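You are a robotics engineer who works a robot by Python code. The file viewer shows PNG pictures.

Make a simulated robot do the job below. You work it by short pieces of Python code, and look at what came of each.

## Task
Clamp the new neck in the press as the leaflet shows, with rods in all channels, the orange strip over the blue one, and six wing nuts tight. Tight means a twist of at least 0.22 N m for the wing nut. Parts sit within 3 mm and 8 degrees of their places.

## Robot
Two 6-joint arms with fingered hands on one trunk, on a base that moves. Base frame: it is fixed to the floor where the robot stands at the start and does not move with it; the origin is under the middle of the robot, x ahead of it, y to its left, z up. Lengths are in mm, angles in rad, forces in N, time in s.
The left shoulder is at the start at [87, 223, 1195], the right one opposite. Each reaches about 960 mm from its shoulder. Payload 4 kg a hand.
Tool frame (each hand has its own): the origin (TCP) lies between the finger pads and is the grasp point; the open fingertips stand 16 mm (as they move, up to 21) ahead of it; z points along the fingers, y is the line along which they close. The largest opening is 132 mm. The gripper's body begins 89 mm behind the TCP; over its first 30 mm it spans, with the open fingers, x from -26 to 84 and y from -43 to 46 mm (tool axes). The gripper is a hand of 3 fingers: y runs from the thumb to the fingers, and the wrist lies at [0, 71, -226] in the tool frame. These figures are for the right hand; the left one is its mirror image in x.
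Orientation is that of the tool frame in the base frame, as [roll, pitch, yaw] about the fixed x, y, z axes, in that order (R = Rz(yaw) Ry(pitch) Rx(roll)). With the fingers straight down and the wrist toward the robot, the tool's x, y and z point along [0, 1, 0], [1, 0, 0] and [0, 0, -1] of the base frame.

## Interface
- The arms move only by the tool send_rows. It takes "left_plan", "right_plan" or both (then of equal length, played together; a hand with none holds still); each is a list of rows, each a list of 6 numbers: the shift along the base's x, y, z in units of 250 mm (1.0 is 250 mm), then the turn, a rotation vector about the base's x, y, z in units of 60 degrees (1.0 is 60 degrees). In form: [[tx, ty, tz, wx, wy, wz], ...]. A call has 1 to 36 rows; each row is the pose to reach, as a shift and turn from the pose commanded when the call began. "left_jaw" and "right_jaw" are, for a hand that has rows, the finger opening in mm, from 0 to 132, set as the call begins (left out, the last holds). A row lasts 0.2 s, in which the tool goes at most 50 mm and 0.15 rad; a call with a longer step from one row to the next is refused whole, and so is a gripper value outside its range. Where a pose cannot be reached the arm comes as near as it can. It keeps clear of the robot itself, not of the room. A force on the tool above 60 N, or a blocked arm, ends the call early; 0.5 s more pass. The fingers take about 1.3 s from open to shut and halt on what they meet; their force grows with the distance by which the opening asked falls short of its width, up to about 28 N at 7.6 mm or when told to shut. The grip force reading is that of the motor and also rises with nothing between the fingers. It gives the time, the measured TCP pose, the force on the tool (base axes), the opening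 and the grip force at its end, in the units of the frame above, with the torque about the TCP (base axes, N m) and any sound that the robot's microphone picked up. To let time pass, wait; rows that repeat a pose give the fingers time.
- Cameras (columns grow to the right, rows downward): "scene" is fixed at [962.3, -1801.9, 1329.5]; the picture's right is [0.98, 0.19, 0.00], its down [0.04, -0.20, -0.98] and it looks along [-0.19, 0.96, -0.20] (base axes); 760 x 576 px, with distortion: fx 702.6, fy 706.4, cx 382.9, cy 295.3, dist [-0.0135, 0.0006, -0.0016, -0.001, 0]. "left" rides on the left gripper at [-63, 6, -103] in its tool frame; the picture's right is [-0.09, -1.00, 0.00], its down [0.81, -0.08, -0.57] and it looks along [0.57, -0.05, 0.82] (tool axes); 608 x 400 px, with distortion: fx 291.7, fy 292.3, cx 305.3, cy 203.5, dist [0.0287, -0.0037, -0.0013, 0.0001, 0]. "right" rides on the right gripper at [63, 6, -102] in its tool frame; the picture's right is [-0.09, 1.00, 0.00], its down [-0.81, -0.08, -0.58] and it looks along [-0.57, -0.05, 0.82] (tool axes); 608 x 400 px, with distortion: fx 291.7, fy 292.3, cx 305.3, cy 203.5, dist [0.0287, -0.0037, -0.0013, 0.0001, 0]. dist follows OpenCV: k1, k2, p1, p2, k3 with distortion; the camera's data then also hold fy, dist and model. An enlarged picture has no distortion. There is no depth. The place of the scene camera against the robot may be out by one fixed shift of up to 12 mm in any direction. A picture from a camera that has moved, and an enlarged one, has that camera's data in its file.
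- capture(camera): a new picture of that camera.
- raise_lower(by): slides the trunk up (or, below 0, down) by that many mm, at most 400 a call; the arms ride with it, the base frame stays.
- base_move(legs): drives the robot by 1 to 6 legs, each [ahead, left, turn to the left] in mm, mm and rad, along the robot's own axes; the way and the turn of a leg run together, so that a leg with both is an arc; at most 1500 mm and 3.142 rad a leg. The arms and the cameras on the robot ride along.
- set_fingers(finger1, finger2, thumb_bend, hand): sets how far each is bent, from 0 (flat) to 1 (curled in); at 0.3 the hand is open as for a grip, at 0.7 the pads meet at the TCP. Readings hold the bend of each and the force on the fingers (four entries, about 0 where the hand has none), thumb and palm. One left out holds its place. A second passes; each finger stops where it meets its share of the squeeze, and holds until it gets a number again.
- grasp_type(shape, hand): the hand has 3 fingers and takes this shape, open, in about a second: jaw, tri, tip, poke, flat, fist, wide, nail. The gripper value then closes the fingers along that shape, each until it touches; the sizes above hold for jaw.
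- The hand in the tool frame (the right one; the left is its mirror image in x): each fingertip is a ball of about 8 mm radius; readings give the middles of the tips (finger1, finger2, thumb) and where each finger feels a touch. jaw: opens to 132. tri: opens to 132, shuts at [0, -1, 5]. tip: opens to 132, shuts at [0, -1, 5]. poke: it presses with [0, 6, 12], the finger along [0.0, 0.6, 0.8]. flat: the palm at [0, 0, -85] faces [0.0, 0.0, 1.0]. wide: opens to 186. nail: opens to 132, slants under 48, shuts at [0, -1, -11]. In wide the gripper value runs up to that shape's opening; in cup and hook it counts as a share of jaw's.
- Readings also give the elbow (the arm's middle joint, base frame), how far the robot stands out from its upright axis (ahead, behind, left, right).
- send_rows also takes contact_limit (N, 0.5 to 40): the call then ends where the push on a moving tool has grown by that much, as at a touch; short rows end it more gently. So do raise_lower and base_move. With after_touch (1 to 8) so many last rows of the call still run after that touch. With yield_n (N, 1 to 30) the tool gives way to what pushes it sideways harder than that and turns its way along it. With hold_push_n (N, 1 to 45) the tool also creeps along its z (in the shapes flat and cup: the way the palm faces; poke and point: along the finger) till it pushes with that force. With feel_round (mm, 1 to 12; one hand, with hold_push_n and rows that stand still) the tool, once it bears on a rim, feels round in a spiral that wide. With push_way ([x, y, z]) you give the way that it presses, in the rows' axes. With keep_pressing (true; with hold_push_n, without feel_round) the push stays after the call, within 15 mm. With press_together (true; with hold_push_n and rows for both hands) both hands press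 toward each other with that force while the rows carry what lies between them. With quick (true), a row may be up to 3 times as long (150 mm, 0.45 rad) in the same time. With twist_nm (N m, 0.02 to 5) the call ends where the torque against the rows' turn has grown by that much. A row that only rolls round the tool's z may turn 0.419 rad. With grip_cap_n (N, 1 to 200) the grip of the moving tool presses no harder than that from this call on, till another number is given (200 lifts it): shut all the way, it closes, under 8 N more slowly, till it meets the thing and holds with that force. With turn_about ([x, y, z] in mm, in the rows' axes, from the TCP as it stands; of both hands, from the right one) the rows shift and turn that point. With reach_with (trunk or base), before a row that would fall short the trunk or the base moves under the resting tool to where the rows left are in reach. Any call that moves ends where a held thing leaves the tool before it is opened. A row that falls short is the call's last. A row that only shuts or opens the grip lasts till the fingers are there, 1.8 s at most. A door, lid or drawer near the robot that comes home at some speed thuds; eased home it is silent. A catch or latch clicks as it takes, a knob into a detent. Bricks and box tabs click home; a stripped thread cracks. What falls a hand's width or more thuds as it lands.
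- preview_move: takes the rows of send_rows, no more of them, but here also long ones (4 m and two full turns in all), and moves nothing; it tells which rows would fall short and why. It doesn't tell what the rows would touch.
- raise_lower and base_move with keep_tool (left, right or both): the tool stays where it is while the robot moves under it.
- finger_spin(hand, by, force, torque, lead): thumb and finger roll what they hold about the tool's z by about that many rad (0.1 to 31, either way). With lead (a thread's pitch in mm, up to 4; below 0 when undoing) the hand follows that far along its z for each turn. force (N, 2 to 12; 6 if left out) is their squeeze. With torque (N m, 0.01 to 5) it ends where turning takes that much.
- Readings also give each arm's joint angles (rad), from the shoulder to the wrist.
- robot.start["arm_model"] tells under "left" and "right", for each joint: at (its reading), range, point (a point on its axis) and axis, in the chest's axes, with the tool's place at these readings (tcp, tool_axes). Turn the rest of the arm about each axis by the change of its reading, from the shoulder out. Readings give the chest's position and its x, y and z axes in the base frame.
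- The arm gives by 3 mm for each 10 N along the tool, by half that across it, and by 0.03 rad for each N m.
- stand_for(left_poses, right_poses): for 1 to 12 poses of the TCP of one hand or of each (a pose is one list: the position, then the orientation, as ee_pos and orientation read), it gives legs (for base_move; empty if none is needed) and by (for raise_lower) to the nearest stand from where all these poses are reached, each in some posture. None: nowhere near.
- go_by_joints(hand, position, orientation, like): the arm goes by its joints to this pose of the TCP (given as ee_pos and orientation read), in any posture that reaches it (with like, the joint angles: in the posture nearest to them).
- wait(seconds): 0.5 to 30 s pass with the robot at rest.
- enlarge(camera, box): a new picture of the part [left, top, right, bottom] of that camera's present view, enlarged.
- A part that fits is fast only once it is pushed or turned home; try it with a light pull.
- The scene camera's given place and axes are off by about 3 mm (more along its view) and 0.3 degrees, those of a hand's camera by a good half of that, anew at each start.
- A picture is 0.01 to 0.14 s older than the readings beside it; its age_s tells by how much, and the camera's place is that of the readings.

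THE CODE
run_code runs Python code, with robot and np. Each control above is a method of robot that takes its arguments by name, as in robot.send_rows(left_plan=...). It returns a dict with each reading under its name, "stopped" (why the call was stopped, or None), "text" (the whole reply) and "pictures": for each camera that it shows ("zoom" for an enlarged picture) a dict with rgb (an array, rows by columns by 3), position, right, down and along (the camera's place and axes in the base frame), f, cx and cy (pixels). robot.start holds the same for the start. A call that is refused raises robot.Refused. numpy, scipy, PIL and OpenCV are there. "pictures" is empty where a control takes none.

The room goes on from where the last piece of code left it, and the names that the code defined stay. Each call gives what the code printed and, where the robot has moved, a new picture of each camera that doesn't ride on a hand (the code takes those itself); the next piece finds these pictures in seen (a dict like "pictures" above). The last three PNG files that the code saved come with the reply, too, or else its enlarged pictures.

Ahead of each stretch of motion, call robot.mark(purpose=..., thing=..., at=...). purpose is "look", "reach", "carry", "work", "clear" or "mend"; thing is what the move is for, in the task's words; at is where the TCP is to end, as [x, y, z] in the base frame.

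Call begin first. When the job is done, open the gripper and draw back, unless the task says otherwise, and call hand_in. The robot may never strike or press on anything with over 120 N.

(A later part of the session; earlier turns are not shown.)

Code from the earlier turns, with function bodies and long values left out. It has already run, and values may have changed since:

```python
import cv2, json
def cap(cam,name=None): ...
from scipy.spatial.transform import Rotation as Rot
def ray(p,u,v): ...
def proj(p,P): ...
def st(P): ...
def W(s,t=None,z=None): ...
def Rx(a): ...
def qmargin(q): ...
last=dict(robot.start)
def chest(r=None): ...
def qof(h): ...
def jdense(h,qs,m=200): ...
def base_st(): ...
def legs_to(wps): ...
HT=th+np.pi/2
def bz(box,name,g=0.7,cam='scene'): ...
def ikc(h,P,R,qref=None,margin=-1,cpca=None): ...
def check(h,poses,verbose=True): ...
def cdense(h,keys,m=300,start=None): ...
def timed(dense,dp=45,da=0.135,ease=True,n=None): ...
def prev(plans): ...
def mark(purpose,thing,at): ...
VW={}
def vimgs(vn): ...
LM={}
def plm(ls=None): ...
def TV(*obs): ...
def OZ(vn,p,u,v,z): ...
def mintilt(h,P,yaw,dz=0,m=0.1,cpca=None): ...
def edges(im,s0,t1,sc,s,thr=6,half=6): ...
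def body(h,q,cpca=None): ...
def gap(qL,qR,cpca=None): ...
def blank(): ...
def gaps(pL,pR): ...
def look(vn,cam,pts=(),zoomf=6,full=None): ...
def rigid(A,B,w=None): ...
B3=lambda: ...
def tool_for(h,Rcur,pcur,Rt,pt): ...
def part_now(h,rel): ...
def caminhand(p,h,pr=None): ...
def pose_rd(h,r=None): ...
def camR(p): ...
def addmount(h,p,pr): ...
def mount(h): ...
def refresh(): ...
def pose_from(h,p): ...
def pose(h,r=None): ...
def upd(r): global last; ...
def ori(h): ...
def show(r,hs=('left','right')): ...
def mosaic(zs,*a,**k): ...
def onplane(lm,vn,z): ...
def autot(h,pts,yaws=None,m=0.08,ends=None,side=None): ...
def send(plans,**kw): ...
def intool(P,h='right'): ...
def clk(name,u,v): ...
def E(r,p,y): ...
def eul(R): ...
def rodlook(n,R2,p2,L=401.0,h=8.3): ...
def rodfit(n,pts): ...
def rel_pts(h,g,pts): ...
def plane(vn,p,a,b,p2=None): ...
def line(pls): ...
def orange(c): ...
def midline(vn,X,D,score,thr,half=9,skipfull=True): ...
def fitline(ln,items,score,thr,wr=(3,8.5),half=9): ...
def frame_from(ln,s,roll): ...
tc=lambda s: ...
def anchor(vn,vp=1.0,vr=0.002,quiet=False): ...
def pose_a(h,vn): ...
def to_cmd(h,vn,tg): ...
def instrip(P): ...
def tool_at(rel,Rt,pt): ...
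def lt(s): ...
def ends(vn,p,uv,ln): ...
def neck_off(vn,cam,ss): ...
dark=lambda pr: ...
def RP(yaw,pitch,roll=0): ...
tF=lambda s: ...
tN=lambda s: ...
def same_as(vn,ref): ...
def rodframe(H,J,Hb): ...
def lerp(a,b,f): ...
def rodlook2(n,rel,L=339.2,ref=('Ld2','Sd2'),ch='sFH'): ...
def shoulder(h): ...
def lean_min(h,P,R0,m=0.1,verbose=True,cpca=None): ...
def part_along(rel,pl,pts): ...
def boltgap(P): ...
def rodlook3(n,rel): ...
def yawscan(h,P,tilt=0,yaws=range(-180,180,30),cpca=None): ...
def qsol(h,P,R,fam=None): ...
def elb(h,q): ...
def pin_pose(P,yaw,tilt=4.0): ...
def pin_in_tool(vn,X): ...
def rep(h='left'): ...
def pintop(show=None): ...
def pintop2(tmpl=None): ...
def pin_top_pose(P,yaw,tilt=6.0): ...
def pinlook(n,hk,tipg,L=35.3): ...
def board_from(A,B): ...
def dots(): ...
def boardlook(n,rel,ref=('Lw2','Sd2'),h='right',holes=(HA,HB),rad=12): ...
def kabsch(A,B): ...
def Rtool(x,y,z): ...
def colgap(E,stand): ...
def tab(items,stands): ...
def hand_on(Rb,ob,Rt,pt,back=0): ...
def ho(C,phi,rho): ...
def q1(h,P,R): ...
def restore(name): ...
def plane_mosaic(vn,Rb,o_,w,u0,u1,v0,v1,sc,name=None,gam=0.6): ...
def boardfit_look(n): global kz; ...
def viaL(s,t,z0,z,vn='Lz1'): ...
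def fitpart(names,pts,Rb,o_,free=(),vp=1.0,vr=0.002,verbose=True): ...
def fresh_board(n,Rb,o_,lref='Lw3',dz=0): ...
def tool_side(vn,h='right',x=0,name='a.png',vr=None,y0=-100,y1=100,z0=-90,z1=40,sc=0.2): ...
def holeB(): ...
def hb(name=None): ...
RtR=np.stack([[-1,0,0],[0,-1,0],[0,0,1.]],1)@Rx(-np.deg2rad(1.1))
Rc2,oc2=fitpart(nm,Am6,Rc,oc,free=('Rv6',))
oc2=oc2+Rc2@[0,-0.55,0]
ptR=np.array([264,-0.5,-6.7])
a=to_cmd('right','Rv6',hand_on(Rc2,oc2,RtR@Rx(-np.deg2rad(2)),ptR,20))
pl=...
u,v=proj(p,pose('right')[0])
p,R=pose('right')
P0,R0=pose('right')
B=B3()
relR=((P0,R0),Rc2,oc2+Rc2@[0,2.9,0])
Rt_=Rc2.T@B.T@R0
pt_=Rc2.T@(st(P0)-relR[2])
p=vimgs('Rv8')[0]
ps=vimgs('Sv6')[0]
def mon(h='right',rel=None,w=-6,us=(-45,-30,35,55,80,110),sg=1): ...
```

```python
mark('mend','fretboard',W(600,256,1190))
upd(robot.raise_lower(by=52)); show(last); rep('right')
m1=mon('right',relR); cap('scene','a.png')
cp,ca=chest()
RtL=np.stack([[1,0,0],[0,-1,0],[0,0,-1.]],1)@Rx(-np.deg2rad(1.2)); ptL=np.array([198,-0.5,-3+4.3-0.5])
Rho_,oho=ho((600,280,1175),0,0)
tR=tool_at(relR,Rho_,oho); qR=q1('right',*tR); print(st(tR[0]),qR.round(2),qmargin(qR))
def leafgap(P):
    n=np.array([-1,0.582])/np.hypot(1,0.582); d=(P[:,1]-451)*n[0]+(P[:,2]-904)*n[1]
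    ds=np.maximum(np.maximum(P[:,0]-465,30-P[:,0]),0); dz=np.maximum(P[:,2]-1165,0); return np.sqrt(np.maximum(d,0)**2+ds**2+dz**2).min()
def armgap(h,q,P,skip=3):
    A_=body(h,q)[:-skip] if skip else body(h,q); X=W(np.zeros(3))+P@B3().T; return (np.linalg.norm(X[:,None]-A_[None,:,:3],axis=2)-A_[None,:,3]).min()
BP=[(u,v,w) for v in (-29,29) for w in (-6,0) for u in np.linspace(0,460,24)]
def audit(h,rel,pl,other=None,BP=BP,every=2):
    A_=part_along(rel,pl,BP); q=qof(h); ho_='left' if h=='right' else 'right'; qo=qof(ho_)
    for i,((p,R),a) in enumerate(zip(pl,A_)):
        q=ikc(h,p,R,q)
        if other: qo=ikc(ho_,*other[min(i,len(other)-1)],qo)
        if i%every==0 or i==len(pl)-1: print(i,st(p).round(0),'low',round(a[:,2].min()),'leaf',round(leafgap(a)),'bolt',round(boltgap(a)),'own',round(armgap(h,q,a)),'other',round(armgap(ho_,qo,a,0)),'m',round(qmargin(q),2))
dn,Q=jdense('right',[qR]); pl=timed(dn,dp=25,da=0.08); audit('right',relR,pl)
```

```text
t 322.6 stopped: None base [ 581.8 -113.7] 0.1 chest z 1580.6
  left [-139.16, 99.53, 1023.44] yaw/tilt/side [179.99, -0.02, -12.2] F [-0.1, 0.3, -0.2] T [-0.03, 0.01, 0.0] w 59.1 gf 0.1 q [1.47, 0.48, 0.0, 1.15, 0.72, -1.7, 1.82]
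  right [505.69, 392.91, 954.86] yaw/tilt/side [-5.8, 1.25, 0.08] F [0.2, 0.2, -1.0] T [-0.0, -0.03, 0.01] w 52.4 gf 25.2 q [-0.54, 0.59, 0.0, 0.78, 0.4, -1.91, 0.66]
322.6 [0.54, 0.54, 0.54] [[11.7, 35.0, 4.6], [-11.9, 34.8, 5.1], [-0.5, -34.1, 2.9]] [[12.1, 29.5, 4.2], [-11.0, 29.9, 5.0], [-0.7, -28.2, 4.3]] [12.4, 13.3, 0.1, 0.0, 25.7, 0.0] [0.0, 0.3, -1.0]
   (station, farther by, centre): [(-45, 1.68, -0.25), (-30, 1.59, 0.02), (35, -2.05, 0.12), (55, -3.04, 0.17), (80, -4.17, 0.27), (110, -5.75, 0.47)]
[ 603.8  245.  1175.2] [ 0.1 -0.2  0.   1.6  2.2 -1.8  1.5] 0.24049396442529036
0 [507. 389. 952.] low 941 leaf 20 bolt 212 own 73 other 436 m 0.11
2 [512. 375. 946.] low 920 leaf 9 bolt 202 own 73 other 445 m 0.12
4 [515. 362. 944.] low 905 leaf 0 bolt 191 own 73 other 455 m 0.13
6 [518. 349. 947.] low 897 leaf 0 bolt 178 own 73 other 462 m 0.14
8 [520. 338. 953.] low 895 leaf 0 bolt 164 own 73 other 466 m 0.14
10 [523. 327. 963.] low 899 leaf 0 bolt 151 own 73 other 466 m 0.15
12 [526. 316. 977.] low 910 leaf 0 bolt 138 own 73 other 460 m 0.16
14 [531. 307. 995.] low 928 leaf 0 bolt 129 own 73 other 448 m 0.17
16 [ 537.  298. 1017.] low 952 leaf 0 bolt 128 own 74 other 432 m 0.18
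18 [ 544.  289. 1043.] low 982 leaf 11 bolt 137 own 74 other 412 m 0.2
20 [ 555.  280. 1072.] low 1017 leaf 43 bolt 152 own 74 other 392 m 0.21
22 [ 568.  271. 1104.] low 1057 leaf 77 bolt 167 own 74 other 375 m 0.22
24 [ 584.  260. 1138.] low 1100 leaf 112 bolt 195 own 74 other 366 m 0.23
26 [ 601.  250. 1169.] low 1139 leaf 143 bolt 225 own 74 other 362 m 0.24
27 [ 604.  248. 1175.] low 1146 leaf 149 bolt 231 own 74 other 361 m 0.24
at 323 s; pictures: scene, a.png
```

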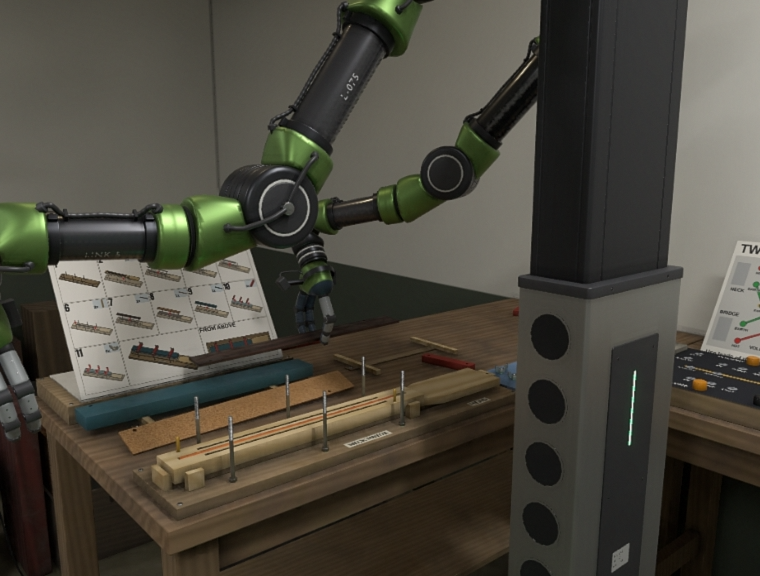

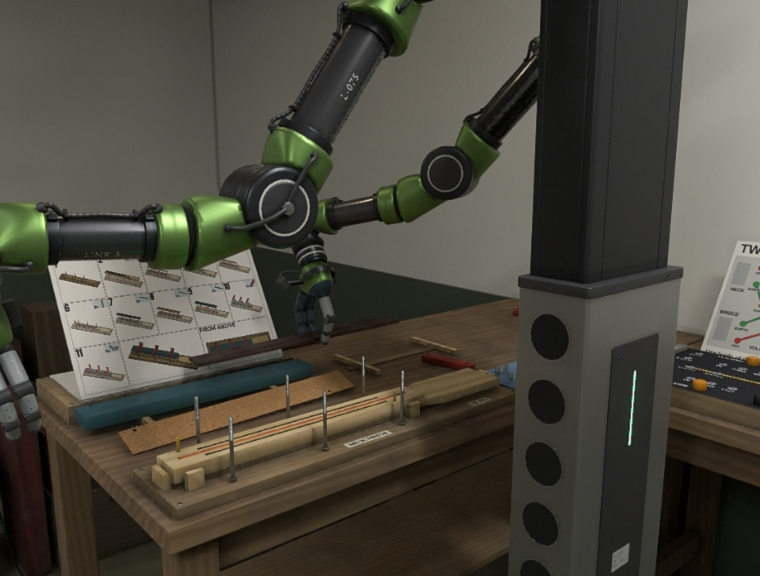

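```python
import inspect
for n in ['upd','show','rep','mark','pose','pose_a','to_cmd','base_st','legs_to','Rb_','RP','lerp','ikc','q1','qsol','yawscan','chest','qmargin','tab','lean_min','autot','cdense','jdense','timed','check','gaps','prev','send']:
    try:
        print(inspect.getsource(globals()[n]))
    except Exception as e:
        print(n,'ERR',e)
```

```text
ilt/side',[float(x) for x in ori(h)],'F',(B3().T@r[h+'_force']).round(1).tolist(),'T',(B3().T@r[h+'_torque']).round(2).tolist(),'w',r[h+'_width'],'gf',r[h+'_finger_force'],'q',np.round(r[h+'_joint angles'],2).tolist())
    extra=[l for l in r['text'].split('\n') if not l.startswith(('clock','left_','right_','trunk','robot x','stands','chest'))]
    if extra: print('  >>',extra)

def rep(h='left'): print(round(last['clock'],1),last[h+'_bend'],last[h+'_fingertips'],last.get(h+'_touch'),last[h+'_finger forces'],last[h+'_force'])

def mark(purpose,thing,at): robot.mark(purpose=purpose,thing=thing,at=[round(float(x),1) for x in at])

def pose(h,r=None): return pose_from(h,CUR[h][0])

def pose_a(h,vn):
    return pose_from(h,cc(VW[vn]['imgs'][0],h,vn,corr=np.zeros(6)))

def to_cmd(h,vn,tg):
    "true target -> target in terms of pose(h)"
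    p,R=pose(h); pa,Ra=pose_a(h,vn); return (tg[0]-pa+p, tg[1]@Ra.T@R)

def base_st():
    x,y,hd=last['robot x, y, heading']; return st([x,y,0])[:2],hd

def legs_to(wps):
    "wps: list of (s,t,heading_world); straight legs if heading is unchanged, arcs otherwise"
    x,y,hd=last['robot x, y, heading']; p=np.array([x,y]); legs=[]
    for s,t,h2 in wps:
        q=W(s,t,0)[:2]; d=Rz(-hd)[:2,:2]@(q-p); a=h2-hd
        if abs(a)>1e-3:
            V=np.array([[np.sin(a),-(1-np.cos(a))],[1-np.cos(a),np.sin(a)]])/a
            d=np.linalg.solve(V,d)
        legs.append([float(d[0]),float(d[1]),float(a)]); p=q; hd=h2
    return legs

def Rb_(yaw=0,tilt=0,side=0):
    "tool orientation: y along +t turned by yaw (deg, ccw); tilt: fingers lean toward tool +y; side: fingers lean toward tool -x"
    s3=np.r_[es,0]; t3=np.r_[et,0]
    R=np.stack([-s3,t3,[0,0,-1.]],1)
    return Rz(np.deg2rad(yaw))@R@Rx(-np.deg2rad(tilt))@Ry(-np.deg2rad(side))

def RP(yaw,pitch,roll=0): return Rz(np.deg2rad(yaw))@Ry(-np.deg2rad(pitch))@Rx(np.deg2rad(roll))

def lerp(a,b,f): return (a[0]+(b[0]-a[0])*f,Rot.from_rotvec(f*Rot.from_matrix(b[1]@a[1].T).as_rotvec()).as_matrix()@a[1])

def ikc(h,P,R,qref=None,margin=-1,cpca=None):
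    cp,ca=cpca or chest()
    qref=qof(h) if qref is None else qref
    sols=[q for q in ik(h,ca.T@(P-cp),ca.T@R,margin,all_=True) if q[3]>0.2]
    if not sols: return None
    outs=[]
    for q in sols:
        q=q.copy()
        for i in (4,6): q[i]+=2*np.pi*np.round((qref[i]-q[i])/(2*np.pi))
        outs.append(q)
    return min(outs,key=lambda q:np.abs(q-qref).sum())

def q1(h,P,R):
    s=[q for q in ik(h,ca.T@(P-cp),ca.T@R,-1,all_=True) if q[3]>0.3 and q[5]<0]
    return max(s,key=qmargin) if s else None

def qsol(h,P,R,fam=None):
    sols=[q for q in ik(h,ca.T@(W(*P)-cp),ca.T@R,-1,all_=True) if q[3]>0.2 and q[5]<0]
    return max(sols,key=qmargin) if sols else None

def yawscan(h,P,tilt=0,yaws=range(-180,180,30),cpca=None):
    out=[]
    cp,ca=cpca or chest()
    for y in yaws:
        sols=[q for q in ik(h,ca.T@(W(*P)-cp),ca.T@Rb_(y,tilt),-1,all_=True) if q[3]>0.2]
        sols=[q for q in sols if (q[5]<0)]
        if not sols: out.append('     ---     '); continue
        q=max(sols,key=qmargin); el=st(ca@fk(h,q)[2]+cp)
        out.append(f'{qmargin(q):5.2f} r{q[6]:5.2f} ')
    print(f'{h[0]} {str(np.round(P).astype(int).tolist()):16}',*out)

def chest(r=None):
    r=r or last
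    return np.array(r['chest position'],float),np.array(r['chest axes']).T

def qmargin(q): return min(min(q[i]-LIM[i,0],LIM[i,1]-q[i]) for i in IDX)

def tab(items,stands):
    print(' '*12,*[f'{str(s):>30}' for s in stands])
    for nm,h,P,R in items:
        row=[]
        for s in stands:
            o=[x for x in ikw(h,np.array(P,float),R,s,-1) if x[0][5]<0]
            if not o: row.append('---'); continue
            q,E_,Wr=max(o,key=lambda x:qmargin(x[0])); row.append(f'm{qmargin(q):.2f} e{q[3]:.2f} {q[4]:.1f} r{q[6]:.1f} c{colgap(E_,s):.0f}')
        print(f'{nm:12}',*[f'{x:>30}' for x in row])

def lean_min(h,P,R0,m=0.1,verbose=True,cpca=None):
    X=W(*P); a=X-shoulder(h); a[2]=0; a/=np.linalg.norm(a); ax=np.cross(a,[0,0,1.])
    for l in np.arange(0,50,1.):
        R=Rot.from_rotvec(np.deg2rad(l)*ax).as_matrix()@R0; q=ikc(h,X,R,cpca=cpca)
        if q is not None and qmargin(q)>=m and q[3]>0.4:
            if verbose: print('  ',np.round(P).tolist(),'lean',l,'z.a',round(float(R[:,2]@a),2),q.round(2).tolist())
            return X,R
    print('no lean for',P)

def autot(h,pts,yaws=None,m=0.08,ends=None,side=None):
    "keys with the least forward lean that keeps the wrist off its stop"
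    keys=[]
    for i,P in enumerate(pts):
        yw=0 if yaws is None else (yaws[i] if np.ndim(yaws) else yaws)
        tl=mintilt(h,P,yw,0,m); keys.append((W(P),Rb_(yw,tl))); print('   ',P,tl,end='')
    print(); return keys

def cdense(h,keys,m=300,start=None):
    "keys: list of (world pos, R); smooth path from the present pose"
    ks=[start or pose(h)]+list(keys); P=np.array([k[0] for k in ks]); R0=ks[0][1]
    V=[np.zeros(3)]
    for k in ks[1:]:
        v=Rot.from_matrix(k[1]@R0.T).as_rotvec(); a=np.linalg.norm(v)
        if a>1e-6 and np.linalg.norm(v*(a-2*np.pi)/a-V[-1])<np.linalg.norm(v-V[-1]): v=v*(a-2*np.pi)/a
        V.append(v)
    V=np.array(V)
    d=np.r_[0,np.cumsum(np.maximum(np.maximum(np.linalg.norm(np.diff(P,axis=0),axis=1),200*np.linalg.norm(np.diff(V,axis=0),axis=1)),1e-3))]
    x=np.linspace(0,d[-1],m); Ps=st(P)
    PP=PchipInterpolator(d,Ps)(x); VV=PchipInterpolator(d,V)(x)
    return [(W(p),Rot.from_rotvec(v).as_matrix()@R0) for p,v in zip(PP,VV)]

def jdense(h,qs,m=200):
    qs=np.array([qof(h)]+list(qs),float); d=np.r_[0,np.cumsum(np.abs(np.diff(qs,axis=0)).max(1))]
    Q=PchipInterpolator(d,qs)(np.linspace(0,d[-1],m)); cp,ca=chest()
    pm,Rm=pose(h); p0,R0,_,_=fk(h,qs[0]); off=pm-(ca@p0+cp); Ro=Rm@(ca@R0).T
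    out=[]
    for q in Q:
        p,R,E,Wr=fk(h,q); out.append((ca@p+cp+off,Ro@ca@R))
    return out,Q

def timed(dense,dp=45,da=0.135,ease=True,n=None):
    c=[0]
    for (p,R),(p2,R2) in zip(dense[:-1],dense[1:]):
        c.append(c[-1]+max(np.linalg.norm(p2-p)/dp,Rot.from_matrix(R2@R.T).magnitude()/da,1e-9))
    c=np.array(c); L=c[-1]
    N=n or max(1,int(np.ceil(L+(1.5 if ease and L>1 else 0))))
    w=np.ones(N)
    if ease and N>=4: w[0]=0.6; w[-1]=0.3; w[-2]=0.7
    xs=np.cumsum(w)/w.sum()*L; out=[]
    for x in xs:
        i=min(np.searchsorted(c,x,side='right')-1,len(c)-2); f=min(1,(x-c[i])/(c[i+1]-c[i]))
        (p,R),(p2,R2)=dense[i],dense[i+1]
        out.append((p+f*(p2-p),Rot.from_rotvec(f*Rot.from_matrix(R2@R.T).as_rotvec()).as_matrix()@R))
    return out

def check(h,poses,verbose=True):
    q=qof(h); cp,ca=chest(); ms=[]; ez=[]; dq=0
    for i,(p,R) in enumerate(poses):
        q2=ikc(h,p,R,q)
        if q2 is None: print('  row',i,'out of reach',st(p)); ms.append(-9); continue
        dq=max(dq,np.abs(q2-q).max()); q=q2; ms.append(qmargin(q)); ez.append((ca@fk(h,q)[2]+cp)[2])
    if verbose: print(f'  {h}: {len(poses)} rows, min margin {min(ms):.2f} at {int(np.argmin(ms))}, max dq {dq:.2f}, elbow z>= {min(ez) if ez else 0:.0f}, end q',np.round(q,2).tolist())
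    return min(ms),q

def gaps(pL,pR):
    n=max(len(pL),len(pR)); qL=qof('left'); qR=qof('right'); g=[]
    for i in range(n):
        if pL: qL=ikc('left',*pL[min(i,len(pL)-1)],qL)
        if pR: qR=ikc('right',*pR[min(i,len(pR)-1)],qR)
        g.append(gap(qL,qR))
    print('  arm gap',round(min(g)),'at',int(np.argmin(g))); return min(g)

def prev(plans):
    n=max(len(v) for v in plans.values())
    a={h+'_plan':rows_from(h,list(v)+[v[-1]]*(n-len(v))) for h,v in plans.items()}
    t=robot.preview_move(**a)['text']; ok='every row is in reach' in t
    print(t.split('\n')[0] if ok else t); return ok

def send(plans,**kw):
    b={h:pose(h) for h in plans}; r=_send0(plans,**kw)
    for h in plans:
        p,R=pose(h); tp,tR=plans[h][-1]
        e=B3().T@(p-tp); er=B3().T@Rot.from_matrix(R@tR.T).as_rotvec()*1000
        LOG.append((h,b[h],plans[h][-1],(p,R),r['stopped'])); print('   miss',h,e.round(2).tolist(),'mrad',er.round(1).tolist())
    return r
at 323 s; pictures: none, as the robot has not moved
```

```python
p=cap('scene','a.png'); cap('right','b.png'); cap('left','c.png')
show(last,('left','right')); print(base_st(),HT,chest()[0])
Rb,o=part_now('right',relR); print(Rb.round(3),o.round(1))
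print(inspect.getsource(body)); print(BP.shape, BP[:5])
```

```text
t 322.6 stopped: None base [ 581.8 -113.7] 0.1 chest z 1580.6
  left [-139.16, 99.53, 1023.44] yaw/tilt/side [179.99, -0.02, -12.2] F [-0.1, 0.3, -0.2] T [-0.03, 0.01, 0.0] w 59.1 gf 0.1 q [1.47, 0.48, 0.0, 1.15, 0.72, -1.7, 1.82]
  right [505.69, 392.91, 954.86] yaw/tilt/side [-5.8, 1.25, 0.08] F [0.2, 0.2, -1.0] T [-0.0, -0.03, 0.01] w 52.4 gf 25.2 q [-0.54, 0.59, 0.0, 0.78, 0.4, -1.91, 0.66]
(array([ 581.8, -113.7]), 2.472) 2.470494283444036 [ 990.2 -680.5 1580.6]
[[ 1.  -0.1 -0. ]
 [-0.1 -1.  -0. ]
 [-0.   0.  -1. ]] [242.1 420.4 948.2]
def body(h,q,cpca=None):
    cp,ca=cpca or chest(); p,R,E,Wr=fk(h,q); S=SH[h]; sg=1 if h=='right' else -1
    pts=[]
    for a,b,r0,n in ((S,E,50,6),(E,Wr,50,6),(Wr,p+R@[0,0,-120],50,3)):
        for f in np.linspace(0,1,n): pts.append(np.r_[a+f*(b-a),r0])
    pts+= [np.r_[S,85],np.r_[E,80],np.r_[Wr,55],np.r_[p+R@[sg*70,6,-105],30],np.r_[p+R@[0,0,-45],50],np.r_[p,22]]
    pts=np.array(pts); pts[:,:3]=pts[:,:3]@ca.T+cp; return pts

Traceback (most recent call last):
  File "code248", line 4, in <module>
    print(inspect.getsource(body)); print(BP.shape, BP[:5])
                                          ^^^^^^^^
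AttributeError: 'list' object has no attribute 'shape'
at 323 s; pictures: a.png, b.png, c.png
```

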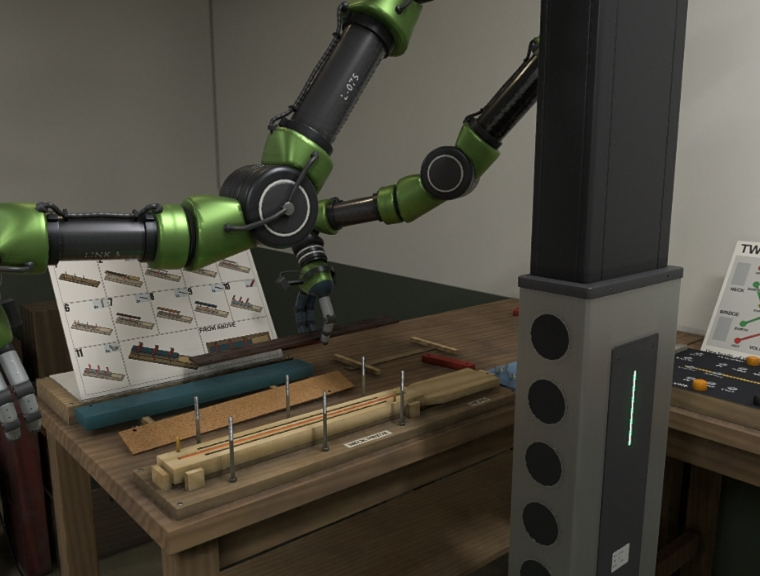

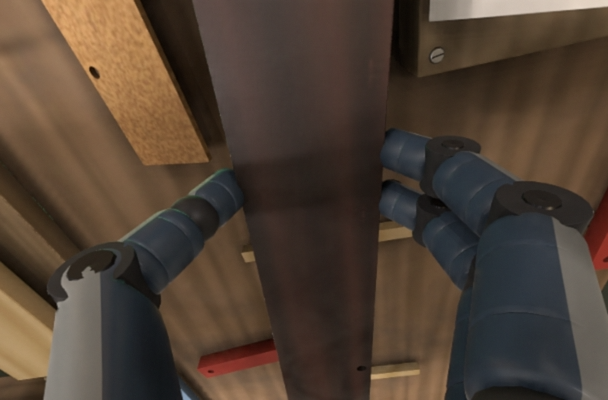

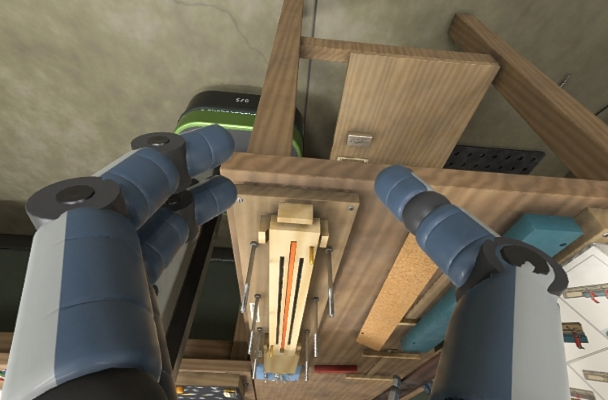

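```python
m=mon('right',relR)
def rel_now(h,Rb,o): return (pose(h),Rb,o)
def sagged(h,rel,ang,dz=0):
    "turn the held part about the grip axis (tool y through the pads) by ang rad; shift along tool z"
    Rb,o=part_now(h,rel); p,R=pose(h); Bm=B3(); ax=Bm.T@R[:,1]; c=st(p+R@[0,0,5]); D=Rot.from_rotvec(ang*ax).as_matrix()
    return (pose(h),D@Rb,D@(o-c)+c+dz*(Bm.T@R[:,2]))
a=np.polyfit([x[0] for x in m],[x[1] for x in m],1); print(a)
for sg in (1,-1):
    r2=sagged('right',relR,sg*abs(a[0])); print(sg,r2[2].round(1))
S2=(635,-230,1580.6)
Rpl=np.eye(3); opl=np.array([48.5,100.1,915.3])
items=[]
for dz in (0,30,100):
    P,R=hand_on(Rpl,opl+[0,0,dz],RtL,ptL); items.append(('place%d'%dz,'left',st(P),R))
for C in ((653,164,1175),(653,230,1175),(640,260,1150),(640,230,1120),(600,230,1120),(560,230,1120)):
    Rh,oh=ho(C,0,0); P,R=tool_at(relR,Rh,oh); items.append((str(C),'right',st(P),R))
    for b in (0,60,150):
        P,R=hand_on(Rh,oh,RtL,ptL,b); items.append(('  L%d'%b,'left',st(P),R))
tab(items,[S2,(600,-230,1580.6),(635,-200,1580.6),(635,-230,1520)])
```

```text
(station, farther by, centre): [(-45, 1.68, -0.25), (-30, 1.59, 0.02), (35, -2.05, 0.12), (55, -3.04, 0.17), (80, -4.17, 0.27), (110, -5.75, 0.47)]
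[-0.  -0.3]
1 [242.3 420.1 961.4]
-1 [242.5 420.6 935.1]
                        (635, -230, 1580.6)            (600, -230, 1580.6)            (635, -200, 1580.6)              (635, -230, 1520)
place0             m0.76 e1.81 0.5 r2.2 c17       m0.67 e1.85 0.5 r2.3 c-3       m0.72 e1.85 0.6 r2.1 c-1       m0.56 e2.00 0.5 r2.3 c10
place30            m0.66 e1.91 0.5 r2.3 c12       m0.62 e1.95 0.5 r2.4 c-8       m0.62 e1.95 0.5 r2.2 c-6       m0.48 e2.09 0.5 r2.4 c10
place100           m0.45 e2.11 0.5 r2.4 c10      m0.41 e2.16 0.4 r2.5 c-11       m0.41 e2.16 0.5 r2.3 c-9       m0.29 e2.27 0.4 r2.5 c21
(653, 164, 1175)       m0.24 e1.63 2.2 r1.5 c67       m0.15 e1.61 2.2 r1.6 c68       m0.23 e1.69 2.2 r1.5 c48       m0.35 e1.83 2.2 r1.6 c59
  L0              m0.34 e1.46 2.2 r1.4 c117      m0.42 e1.45 2.3 r1.4 c118       m0.35 e1.54 2.2 r1.4 c94      m0.46 e1.67 2.2 r1.6 c108
  L60             m0.21 e1.45 2.2 r1.5 c121      m0.29 e1.46 2.2 r1.5 c117       m0.20 e1.53 2.2 r1.5 c96      m0.32 e1.66 2.3 r1.7 c111
  L150            m0.02 e1.39 2.2 r1.7 c147      m0.10 e1.42 2.2 r1.6 c134      m0.00 e1.47 2.2 r1.7 c120      m0.14 e1.60 2.3 r1.8 c135
(653, 230, 1175)      m0.26 e1.46 2.2 r1.5 c118      m0.19 e1.45 2.2 r1.6 c123       m0.26 e1.54 2.2 r1.5 c93      m0.38 e1.67 2.2 r1.6 c108
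  L0              m0.32 e1.24 2.2 r1.4 c174      m0.39 e1.24 2.3 r1.3 c173      m0.34 e1.35 2.2 r1.4 c147      m0.44 e1.47 2.2 r1.5 c162
  L60             m0.21 e1.24 2.2 r1.5 c182      m0.28 e1.25 2.2 r1.4 c177      m0.22 e1.34 2.2 r1.5 c154      m0.33 e1.47 2.3 r1.6 c170
  L150            m0.04 e1.16 2.2 r1.6 c210      m0.11 e1.21 2.2 r1.6 c197      m0.04 e1.27 2.2 r1.6 c180      m0.17 e1.40 2.3 r1.8 c195
(640, 260, 1150)      m0.24 e1.27 2.2 r1.4 c150      m0.17 e1.26 2.2 r1.4 c155      m0.25 e1.37 2.2 r1.4 c124      m0.36 e1.51 2.2 r1.5 c135
  L0              m0.23 e1.00 2.2 r1.3 c216      m0.29 e1.00 2.2 r1.3 c213      m0.25 e1.13 2.2 r1.4 c185      m0.36 e1.27 2.2 r1.5 c195
  L60             m0.12 e0.98 2.2 r1.4 c227      m0.19 e1.00 2.2 r1.4 c219      m0.14 e1.12 2.2 r1.4 c195      m0.25 e1.26 2.2 r1.6 c205
  L150           m-0.04 e0.88 2.2 r1.5 c260      m0.02 e0.94 2.2 r1.5 c244     m-0.03 e1.02 2.2 r1.5 c226      m0.09 e1.18 2.2 r1.7 c234
(640, 230, 1120)      m0.19 e1.23 2.2 r1.3 c135      m0.11 e1.22 2.2 r1.4 c140      m0.19 e1.32 2.2 r1.3 c109      m0.30 e1.49 2.2 r1.5 c115
  L0              m0.18 e0.97 2.2 r1.3 c200      m0.24 e0.97 2.2 r1.2 c197      m0.20 e1.10 2.2 r1.3 c169      m0.31 e1.27 2.2 r1.4 c174
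  L60             m0.07 e0.95 2.2 r1.3 c211      m0.14 e0.97 2.2 r1.3 c203      m0.08 e1.08 2.2 r1.4 c179      m0.20 e1.25 2.2 r1.5 c184
  L150           m-0.10 e0.85 2.1 r1.4 c245     m-0.03 e0.91 2.1 r1.4 c229     m-0.10 e0.99 2.1 r1.5 c211      m0.03 e1.17 2.2 r1.6 c213
(600, 230, 1120)      m0.27 e1.23 2.2 r1.3 c133      m0.20 e1.23 2.2 r1.3 c134      m0.28 e1.32 2.2 r1.3 c109      m0.39 e1.48 2.2 r1.4 c115
  L0              m0.11 e0.96 2.2 r1.3 c207      m0.17 e0.97 2.2 r1.3 c201      m0.12 e1.09 2.2 r1.3 c175      m0.23 e1.26 2.2 r1.5 c180
  L60            m-0.01 e0.91 2.2 r1.4 c224      m0.06 e0.95 2.2 r1.3 c213     m-0.00 e1.05 2.2 r1.4 c191      m0.12 e1.22 2.2 r1.6 c195
  L150           m-0.18 e0.75 2.1 r1.4 c269     m-0.11 e0.84 2.1 r1.4 c248     m-0.18 e0.91 2.1 r1.5 c233     m-0.04 e1.10 2.2 r1.7 c232
(560, 230, 1120)      m0.36 e1.21 2.3 r1.2 c134      m0.29 e1.23 2.2 r1.2 c133      m0.37 e1.30 2.3 r1.2 c112      m0.48 e1.47 2.3 r1.3 c117
  L0              m0.03 e0.93 2.2 r1.4 c218      m0.10 e0.96 2.2 r1.3 c208      m0.04 e1.06 2.2 r1.4 c185      m0.16 e1.24 2.2 r1.5 c189
  L60            m-0.09 e0.85 2.1 r1.4 c242     m-0.02 e0.91 2.1 r1.4 c226     m-0.08 e0.99 2.1 r1.5 c208      m0.05 e1.18 2.2 r1.6 c210
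  L150           m-0.27 e0.60 2.0 r1.4 c300     m-0.19 e0.73 2.1 r1.4 c272     m-0.26 e0.80 2.1 r1.5 c261     m-0.12 e1.01 2.2 r1.7 c255
at 323 s; pictures: 1810_zoom.png, 1811_zoom.png, 1812_zoom.png
```

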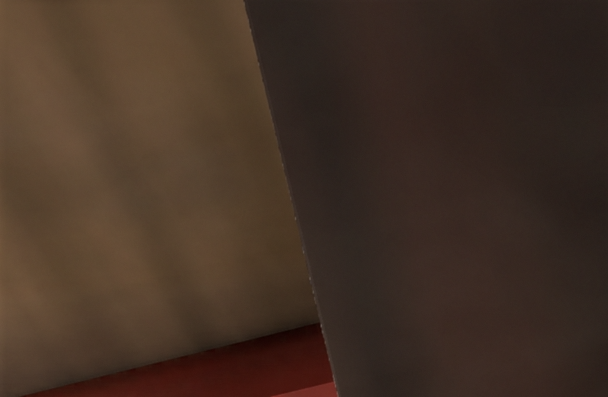

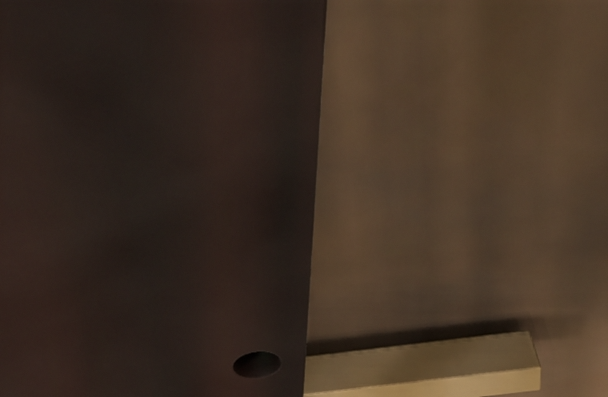

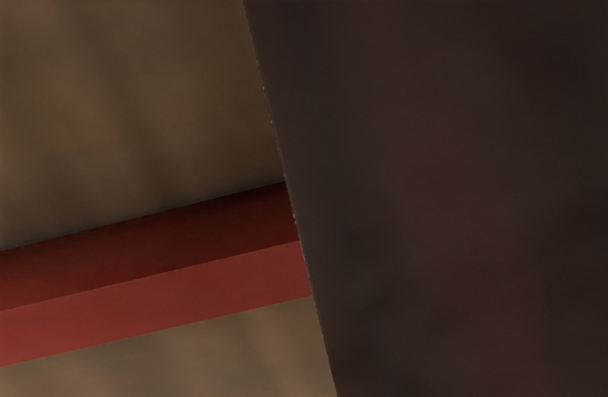

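```python
relR=sagged('right',relR,-abs(a[0]))
mark('mend','fretboard',W(559,277,955))
r=upd(robot.base_move(legs=legs_to([(635,-230,HT)]))); show(r,('left','right'))
m=mon('right',relR); VWkeep=None
cap('right','b.png')
```

```text
t 324.8 stopped: None base [ 635.5 -228. ] -0.2 chest z 1581.6
  left [-84.46, -12.22, 1022.85] yaw/tilt/side [179.73, 0.16, -12.22] F [-0.5, -0.0, 0.2] T [0.01, -0.0, -0.02] w 59.1 gf 0.1 q [1.46, 0.48, 0.0, 1.15, 0.72, -1.7, 1.82]
  right [560.96, 280.78, 954.79] yaw/tilt/side [-5.95, 1.21, 0.11] F [-1.1, -0.0, -1.5] T [-0.01, -0.06, 0.04] w 52.4 gf 25.0 q [-0.54, 0.59, 0.0, 0.77, 0.4, -1.91, 0.66]
   (station, farther by, centre): [(-45, -0.45, -0.15), (-30, -0.45, -0.15), (35, -0.36, 0.02), (55, -0.36, 0.07), (80, 0.18, 0.02), (110, 0.18, 0.07)]
at 325 s; pictures: scene, b.png
```

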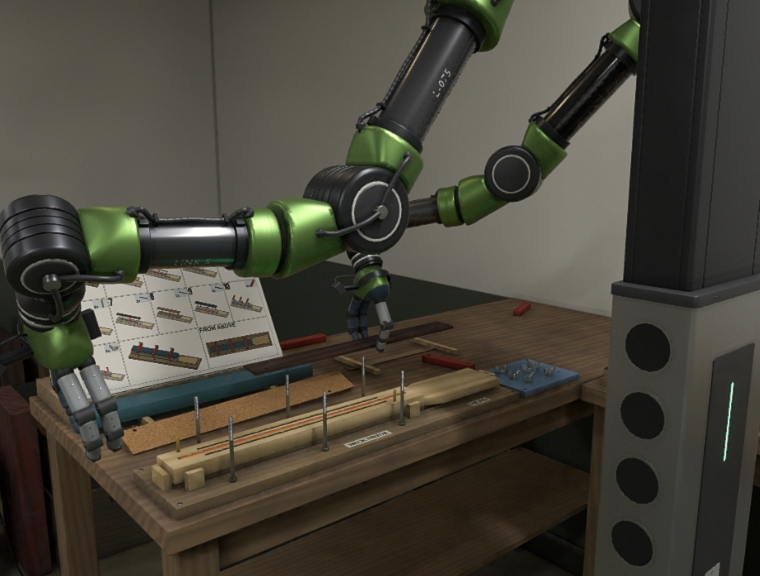

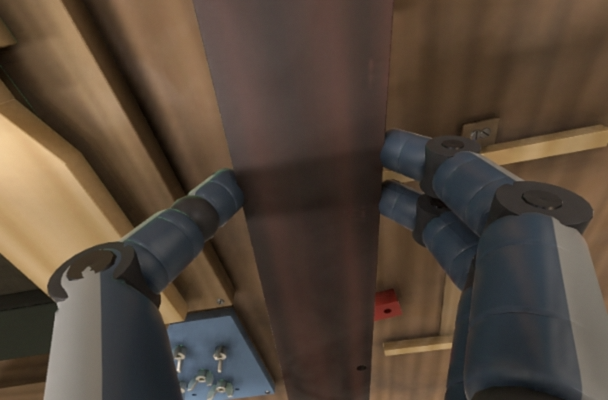

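```python
cp,ca=chest()
Cho=np.array([653,220,1175.]); Rho_,oho=ho(Cho,0,0)
def bkey(rel,C,yaw,pitch,roll):
    Rb=RP(yaw,pitch,roll); return tool_at(rel,Rb,np.array(C,float)-Rb@[230,0,-3])
keys=[bkey(relR,(560,262,1015),-22,3,182),bkey(relR,(620,232,1095),-58,2,168),bkey(relR,(650,221,1155),-83,0,125),tool_at(relR,Rho_,oho)]
dR=cdense('right',keys); plR=timed(dR,dp=40,da=0.11)
check('right',plR)
PLpre=hand_on(Rho_,oho,RtL,ptL,55); qLpre=ikc('left',*PLpre); print(qLpre.round(2))
dL,QL=jdense('left',[qLpre]); plL=timed(dL,dp=42,da=0.12); check('left',plL)
print(len(plR),len(plL))
for i,(p,R) in enumerate(plL):
    if i%2==0: 
        q=ikc('left',p,R); bd=body('left',q); S_=st(bd[:,:3]); print(i,st(p).round(0),(B3().T@R[:,2]).round(2),'leaf',round(min(leafgap(S_[k:k+1])-bd[k,3] for k in range(len(bd)))),'bolt',round(min(boltgap(S_[k:k+1])-bd[k,3] for k in range(len(bd)))))
audit('right',relR,plR,plL); gaps(plL,plR)
```

```text
right: 25 rows, min margin -0.08 at 4, max dq 0.23, elbow z>= 1206, end q [0.09, -0.13, 0.0, 1.53, 2.23, -1.71, 1.46]
[ 0.1  0.1  0.   1.3  2.2 -1.8  1.5]
  left: 22 rows, min margin 0.23 at 21, max dq 0.09, elbow z>= 1210, end q [0.12, 0.07, 0.0, 1.31, 2.23, -1.78, 1.49]
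25 22
0 [ -75.   11. 1022.] [ 0.2  0.  -1. ] leaf 427 bolt 174
2 [ -35.   83. 1021.] [ 0.3  0.1 -1. ] leaf 360 bolt 138
4 [  15.  149. 1023.] [ 0.3  0.2 -0.9] leaf 299 bolt 90
6 [  75.  207. 1029.] [ 0.4  0.2 -0.9] leaf 252 bolt 65
8 [ 143.  253. 1039.] [ 0.5  0.3 -0.8] leaf 217 bolt 83
10 [ 216.  289. 1053.] [ 0.6  0.3 -0.7] leaf 193 bolt 128
12 [ 295.  310. 1070.] [ 0.7  0.3 -0.6] leaf 181 bolt 139
14 [ 374.  318. 1091.] [ 0.8  0.3 -0.5] leaf 171 bolt 141
16 [ 453.  311. 1115.] [ 0.9  0.2 -0.4] leaf 174 bolt 133
18 [ 528.  288. 1143.] [ 1.   0.1 -0.2] leaf 189 bolt 123
20 [ 585.  257. 1169.] [ 1.   0.  -0.1] leaf 213 bolt 124
0 [569. 273. 972.] low 950 leaf 115 bolt 109 own 74 other 433 m 0.03
2 [ 592.  249. 1019.] low 998 leaf 115 bolt 119 own 74 other 405 m -0.07
4 [ 609.  232. 1049.] low 1030 leaf 106 bolt 143 own 74 other 378 m -0.08
6 [ 623.  218. 1071.] low 1052 leaf 98 bolt 169 own 74 other 353 m -0.06
8 [ 636.  206. 1093.] low 1071 leaf 104 bolt 196 own 74 other 327 m -0.01
10 [ 644.  198. 1114.] low 1093 leaf 130 bolt 222 own 74 other 294 m 0.05
12 [ 650.  193. 1129.] low 1109 leaf 149 bolt 243 own 74 other 253 m 0.13
14 [ 654.  189. 1142.] low 1118 leaf 168 bolt 261 own 74 other 202 m 0.2
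16 [ 657.  187. 1152.] low 1126 leaf 188 bolt 275 own 74 other 146 m 0.27
18 [ 657.  186. 1161.] low 1132 leaf 205 bolt 276 own 74 other 85 m 0.3
20 [ 657.  185. 1169.] low 1138 leaf 217 bolt 274 own 74 other 37 m 0.32
22 [ 657.  185. 1174.] low 1143 leaf 221 bolt 271 own 74 other 37 m 0.31
24 [ 657.  185. 1175.] low 1146 leaf 222 bolt 270 own 74 other 41 m 0.29
  arm gap 46 at 24
at 325 s; pictures: none, as the robot has not moved
```

```python
keys=[bkey(relR,(552,268,1005),-22,5,192),bkey(relR,(615,238,1090),-60,7,180),bkey(relR,(648,222,1155),-85,2,132),tool_at(relR,Rho_,oho)]
dR=cdense('right',keys); plR=timed(dR,dp=40,da=0.12)
check('right',plR)
qm=QL[len(QL)//3].copy(); pm,Rm=dL[len(dL)//3]; qm=ikc('left',pm+[0,0,50],Rm,qm)
dL2,QL2=jdense('left',[qm,qLpre]); 
# end exactly at the wanted pose
e=PLpre[0]-dL2[-1][0]; er=Rot.from_matrix(PLpre[1]@dL2[-1][1].T).as_rotvec(); n=len(dL2)
dL2=[(p+e*i/(n-1),Rot.from_rotvec(er*i/(n-1)).as_matrix()@R) for i,(p,R) in enumerate(dL2)]
plL=timed(dL2,n=len(plR)+3); check('left',plL)
print(len(plR),len(plL),max(np.linalg.norm(a[0]-b[0]) for a,b in zip(plL,plL[1:])))
for i,(p,R) in enumerate(plL):
    if i%3==0: 
        q=ikc('left',p,R); bd=body('left',q); S_=st(bd[:,:3]); print(i,st(p).round(0),(B3().T@R[:,2]).round(2),'leaf',round(min(leafgap(S_[k:k+1])-bd[k,3] for k in range(len(bd)))),'bolt',round(min(boltgap(S_[k:k+1])-bd[k,3] for k in range(len(bd)))))
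audit('right',relR,plR+[plR[-1]]*3,plL); gaps(plL,plR); prev({'left':plL,'right':plR})
```

```text
right: 25 rows, min margin -0.04 at 6, max dq 0.22, elbow z>= 1206, end q [0.09, -0.13, 0.0, 1.53, 2.23, -1.71, 1.46]
  left: 28 rows, min margin 0.23 at 12, max dq 0.07, elbow z>= 1210, end q [0.12, 0.08, 0.0, 1.31, 2.23, -1.78, 1.5]
25 28 31.61965063548802
0 [ -78.    5. 1026.] [ 0.2  0.  -1. ] leaf 434 bolt 179
3 [ -37.   88. 1046.] [ 0.2  0.1 -1. ] leaf 369 bolt 151
6 [  20.  161. 1066.] [ 0.3  0.2 -0.9] leaf 310 bolt 111
9 [  92.  221. 1081.] [ 0.4  0.3 -0.9] leaf 266 bolt 107
12 [ 175.  265. 1091.] [ 0.5  0.3 -0.8] leaf 232 bolt 133
15 [ 264.  294. 1103.] [ 0.7  0.3 -0.7] leaf 211 bolt 159
18 [ 357.  307. 1120.] [ 0.8  0.2 -0.5] leaf 191 bolt 169
21 [ 449.  302. 1140.] [ 0.9  0.2 -0.4] leaf 188 bolt 153
24 [ 538.  278. 1161.] [ 1.   0.1 -0.2] leaf 200 bolt 133
27 [ 594.  252. 1176.] [ 1.  0. -0.] leaf 218 bolt 121
0 [565. 276. 966.] low 940 leaf 111 bolt 110 own 74 other 440 m 0.07
2 [ 580.  258. 1004.] low 968 leaf 104 bolt 117 own 74 other 428 m 0.02
4 [ 599.  239. 1039.] low 1005 leaf 94 bolt 138 own 74 other 419 m -0.02
6 [ 615.  224. 1066.] low 1029 leaf 82 bolt 163 own 74 other 401 m -0.04
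8 [ 629.  211. 1092.] low 1051 leaf 91 bolt 190 own 74 other 373 m -0.02
10 [ 639.  201. 1116.] low 1082 leaf 118 bolt 218 own 72 other 339 m 0.04
12 [ 646.  195. 1133.] low 1102 leaf 141 bolt 239 own 74 other 307 m 0.14
14 [ 650.  191. 1145.] low 1114 leaf 165 bolt 257 own 74 other 276 m 0.23
16 [ 653.  188. 1156.] low 1121 leaf 187 bolt 272 own 74 other 247 m 0.31
18 [ 655.  186. 1164.] low 1127 leaf 205 bolt 277 own 74 other 225 m 0.36
20 [ 656.  185. 1170.] low 1134 leaf 221 bolt 275 own 74 other 204 m 0.36
22 [ 657.  185. 1174.] low 1142 leaf 223 bolt 272 own 74 other 151 m 0.33
24 [ 657.  185. 1175.] low 1146 leaf 222 bolt 270 own 74 other 91 m 0.29
26 [ 657.  185. 1175.] low 1146 leaf 222 bolt 270 own 74 other 48 m 0.29
27 [ 657.  185. 1175.] low 1146 leaf 222 bolt 270 own 74 other 41 m 0.29
  arm gap 48 at 27
right hand would fall short: row 6, 7, 8, 9 (row 6: joint 5 at its end (1 is at the shoulder); short by 20.0 mm and 0.122 rad; another posture of the arm reaches the last pose; with reach_with the robot looks for a place from which the rows are in reach)
left fingertips at the last pose, as now bent (base frame): [[710.0, -432.0, 1140.0], [729.0, -447.0, 1140.0], [720.0, -439.0, 1217.0]]
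right fingertips at the last pose, as now bent (base frame): [[797.0, -434.0, 1141.0], [815.0, -450.0, 1141.0], [806.0, -442.0, 1210.0]]
at 325 s; pictures: scene
```

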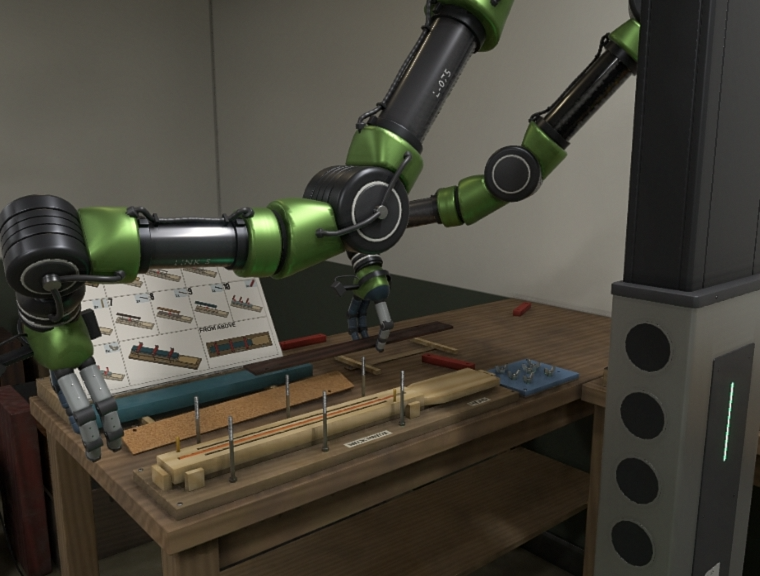

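```python
keys=[bkey(relR,(556,272,992),-26,8,196),bkey(relR,(615,245,1065),-66,14,180),bkey(relR,(648,224,1145),-87,5,132),tool_at(relR,Rho_,oho)]
dR=cdense('right',keys); plR=timed(dR,dp=40,da=0.12)
check('right',plR); plL=timed(dL2,n=len(plR)+2)
audit('right',relR,plR+[plR[-1]]*2,plL); gaps(plL,plR); ok=prev({'left':plL,'right':plR})
```

```text
right: 27 rows, min margin 0.01 at 8, max dq 0.17, elbow z>= 1206, end q [0.09, -0.13, 0.0, 1.53, 2.23, -1.71, 1.46]
0 [564. 277. 961.] low 934 leaf 107 bolt 111 own 74 other 444 m 0.09
2 [577. 265. 983.] low 935 leaf 87 bolt 120 own 74 other 436 m 0.08
4 [ 592.  250. 1010.] low 961 leaf 71 bolt 133 own 74 other 433 m 0.06
6 [ 605.  238. 1032.] low 977 leaf 53 bolt 150 own 74 other 421 m 0.03
8 [ 616.  227. 1051.] low 986 leaf 48 bolt 167 own 74 other 389 m 0.01
10 [ 627.  216. 1074.] low 1002 leaf 69 bolt 186 own 71 other 349 m 0.02
12 [ 637.  206. 1099.] low 1036 leaf 100 bolt 209 own 74 other 313 m 0.09
14 [ 643.  199. 1118.] low 1062 leaf 130 bolt 229 own 74 other 282 m 0.18
16 [ 648.  194. 1134.] low 1082 leaf 158 bolt 248 own 74 other 253 m 0.27
18 [ 652.  190. 1147.] low 1097 leaf 184 bolt 266 own 74 other 227 m 0.35
20 [ 654.  188. 1158.] low 1110 leaf 204 bolt 273 own 74 other 208 m 0.39
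22 [ 656.  186. 1167.] low 1124 leaf 221 bolt 273 own 74 other 167 m 0.39
24 [ 657.  185. 1173.] low 1139 leaf 223 bolt 271 own 74 other 119 m 0.34
26 [ 657.  185. 1175.] low 1146 leaf 222 bolt 270 own 74 other 63 m 0.29
28 [ 657.  185. 1175.] low 1146 leaf 222 bolt 270 own 74 other 41 m 0.29
  arm gap 48 at 28
every row is in reach
at 325 s; pictures: scene
```

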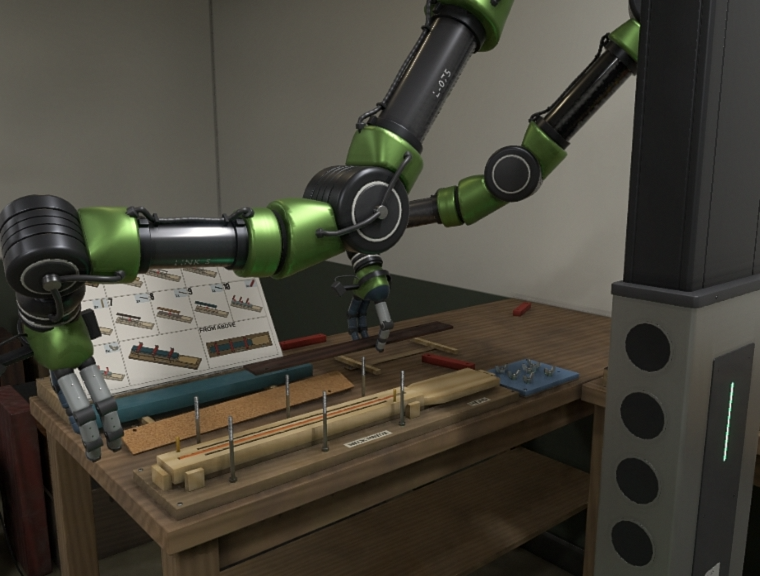

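```python
import itertools
def score(pl,h='right',rel=None):
    A_=part_along(rel,pl,BP); q=qof(h); ms=[]
    for p,R in pl:
        q=ikc(h,p,R,q); ms.append(qmargin(q))
    return round(min(ms),3),round(min(leafgap(a) for a in A_)),round(A_[:,:,2].min()),round(min(boltgap(a) for a in A_))
best=[]
for s2,t2,z2,pt2,r2 in itertools.product((615,645),(245,),(1050,1070),(16,20),(178,186)):
    keys=[bkey(relR,(556+(s2-615)/2,270,995),-26,9,197),bkey(relR,(s2,t2,z2),-66,pt2,r2),bkey(relR,(650,224,1140),-87,7,134),tool_at(relR,Rho_,oho)]
    pl=timed(cdense('right',keys,m=150),dp=40,da=0.12); print((s2,t2,z2,pt2,r2),len(pl),score(pl,'right',relR))
```

```text
(615, 245, 1050, 16, 178) 27 (np.float64(0.017), 41, 932, 110)
(615, 245, 1050, 16, 186) 28 (np.float64(0.015), 43, 933, 110)
(615, 245, 1050, 20, 178) 28 (np.float64(-0.008), 36, 933, 110)
(615, 245, 1050, 20, 186) 28 (np.float64(-0.016), 40, 933, 110)
(615, 245, 1070, 16, 178) 27 (np.float64(-0.017), 47, 931, 110)
(615, 245, 1070, 16, 186) 28 (np.float64(-0.025), 49, 931, 110)
(615, 245, 1070, 20, 178) 28 (np.float64(-0.044), 43, 932, 110)
(615, 245, 1070, 20, 186) 28 (np.float64(-0.058), 46, 932, 110)
(645, 245, 1050, 16, 178) 27 (np.float64(-0.028), 48, 932, 111)
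(645, 245, 1050, 16, 186) 28 (np.float64(-0.029), 49, 933, 111)
(645, 245, 1050, 20, 178) 28 (np.float64(-0.056), 45, 933, 111)
(645, 245, 1050, 20, 186) 28 (np.float64(-0.062), 47, 933, 111)
(645, 245, 1070, 16, 178) 27 (np.float64(-0.065), 53, 931, 111)
(645, 245, 1070, 16, 186) 28 (np.float64(-0.071), 54, 931, 111)
(645, 245, 1070, 20, 178) 28 (np.float64(-0.093), 50, 932, 111)
(645, 245, 1070, 20, 186) 28 (np.float64(-0.104), 52, 932, 111)
at 325 s; pictures: none, as the robot has not moved
```

```python
for p1,pt2,z2 in ((-3,-8,1080),(-5,-12,1090),(-3,-6,1070)):
    keys=[bkey(relR,(560,265,1005),-24,p1,187),bkey(relR,(618,238,z2),-62,pt2,172),bkey(relR,(648,223,1150),-85,-4,130),tool_at(relR,Rho_,oho)]
    pl=timed(cdense('right',keys,m=150),dp=40,da=0.12); print((p1,pt2,z2),len(pl),score(pl,'right',relR))
keys=[bkey(relR,(560,265,1005),-24,-3,187),bkey(relR,(618,238,1080),-62,-8,172),bkey(relR,(648,223,1150),-85,-4,130),tool_at(relR,Rho_,oho)]
plR=timed(cdense('right',keys),dp=40,da=0.12); plL=timed(dL2,n=len(plR)+2)
audit('right',relR,plR+[plR[-1]]*2,plL); gaps(plL,plR); ok=prev({'left':plL,'right':plR})
```

```text
(-3, -8, 1080) 23 (np.float64(0.05), 97, 949, 110)
(-5, -12, 1090) 23 (np.float64(0.059), 109, 950, 110)
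(-3, -6, 1070) 23 (np.float64(0.048), 92, 950, 110)
0 [567. 275. 965.] low 949 leaf 114 bolt 110 own 74 other 435 m 0.07
2 [ 588.  254. 1000.] low 981 leaf 116 bolt 120 own 74 other 419 m 0.06
4 [ 606.  236. 1029.] low 1005 leaf 105 bolt 143 own 74 other 413 m 0.07
6 [ 621.  221. 1051.] low 1023 leaf 97 bolt 168 own 74 other 399 m 0.12
8 [ 633.  209. 1074.] low 1038 leaf 116 bolt 194 own 74 other 372 m 0.19
10 [ 642.  199. 1102.] low 1059 leaf 146 bolt 219 own 74 other 335 m 0.24
12 [ 648.  194. 1124.] low 1080 leaf 170 bolt 241 own 74 other 296 m 0.28
14 [ 652.  189. 1142.] low 1101 leaf 193 bolt 261 own 74 other 258 m 0.32
16 [ 655.  187. 1156.] low 1117 leaf 212 bolt 272 own 74 other 228 m 0.34
18 [ 656.  186. 1167.] low 1131 leaf 223 bolt 272 own 74 other 193 m 0.34
20 [ 657.  185. 1174.] low 1143 leaf 224 bolt 271 own 74 other 133 m 0.32
22 [ 657.  185. 1175.] low 1146 leaf 222 bolt 270 own 74 other 67 m 0.29
24 [ 657.  185. 1175.] low 1146 leaf 222 bolt 270 own 74 other 41 m 0.29
  arm gap 48 at 24
every row is in reach
at 325 s; pictures: scene
```

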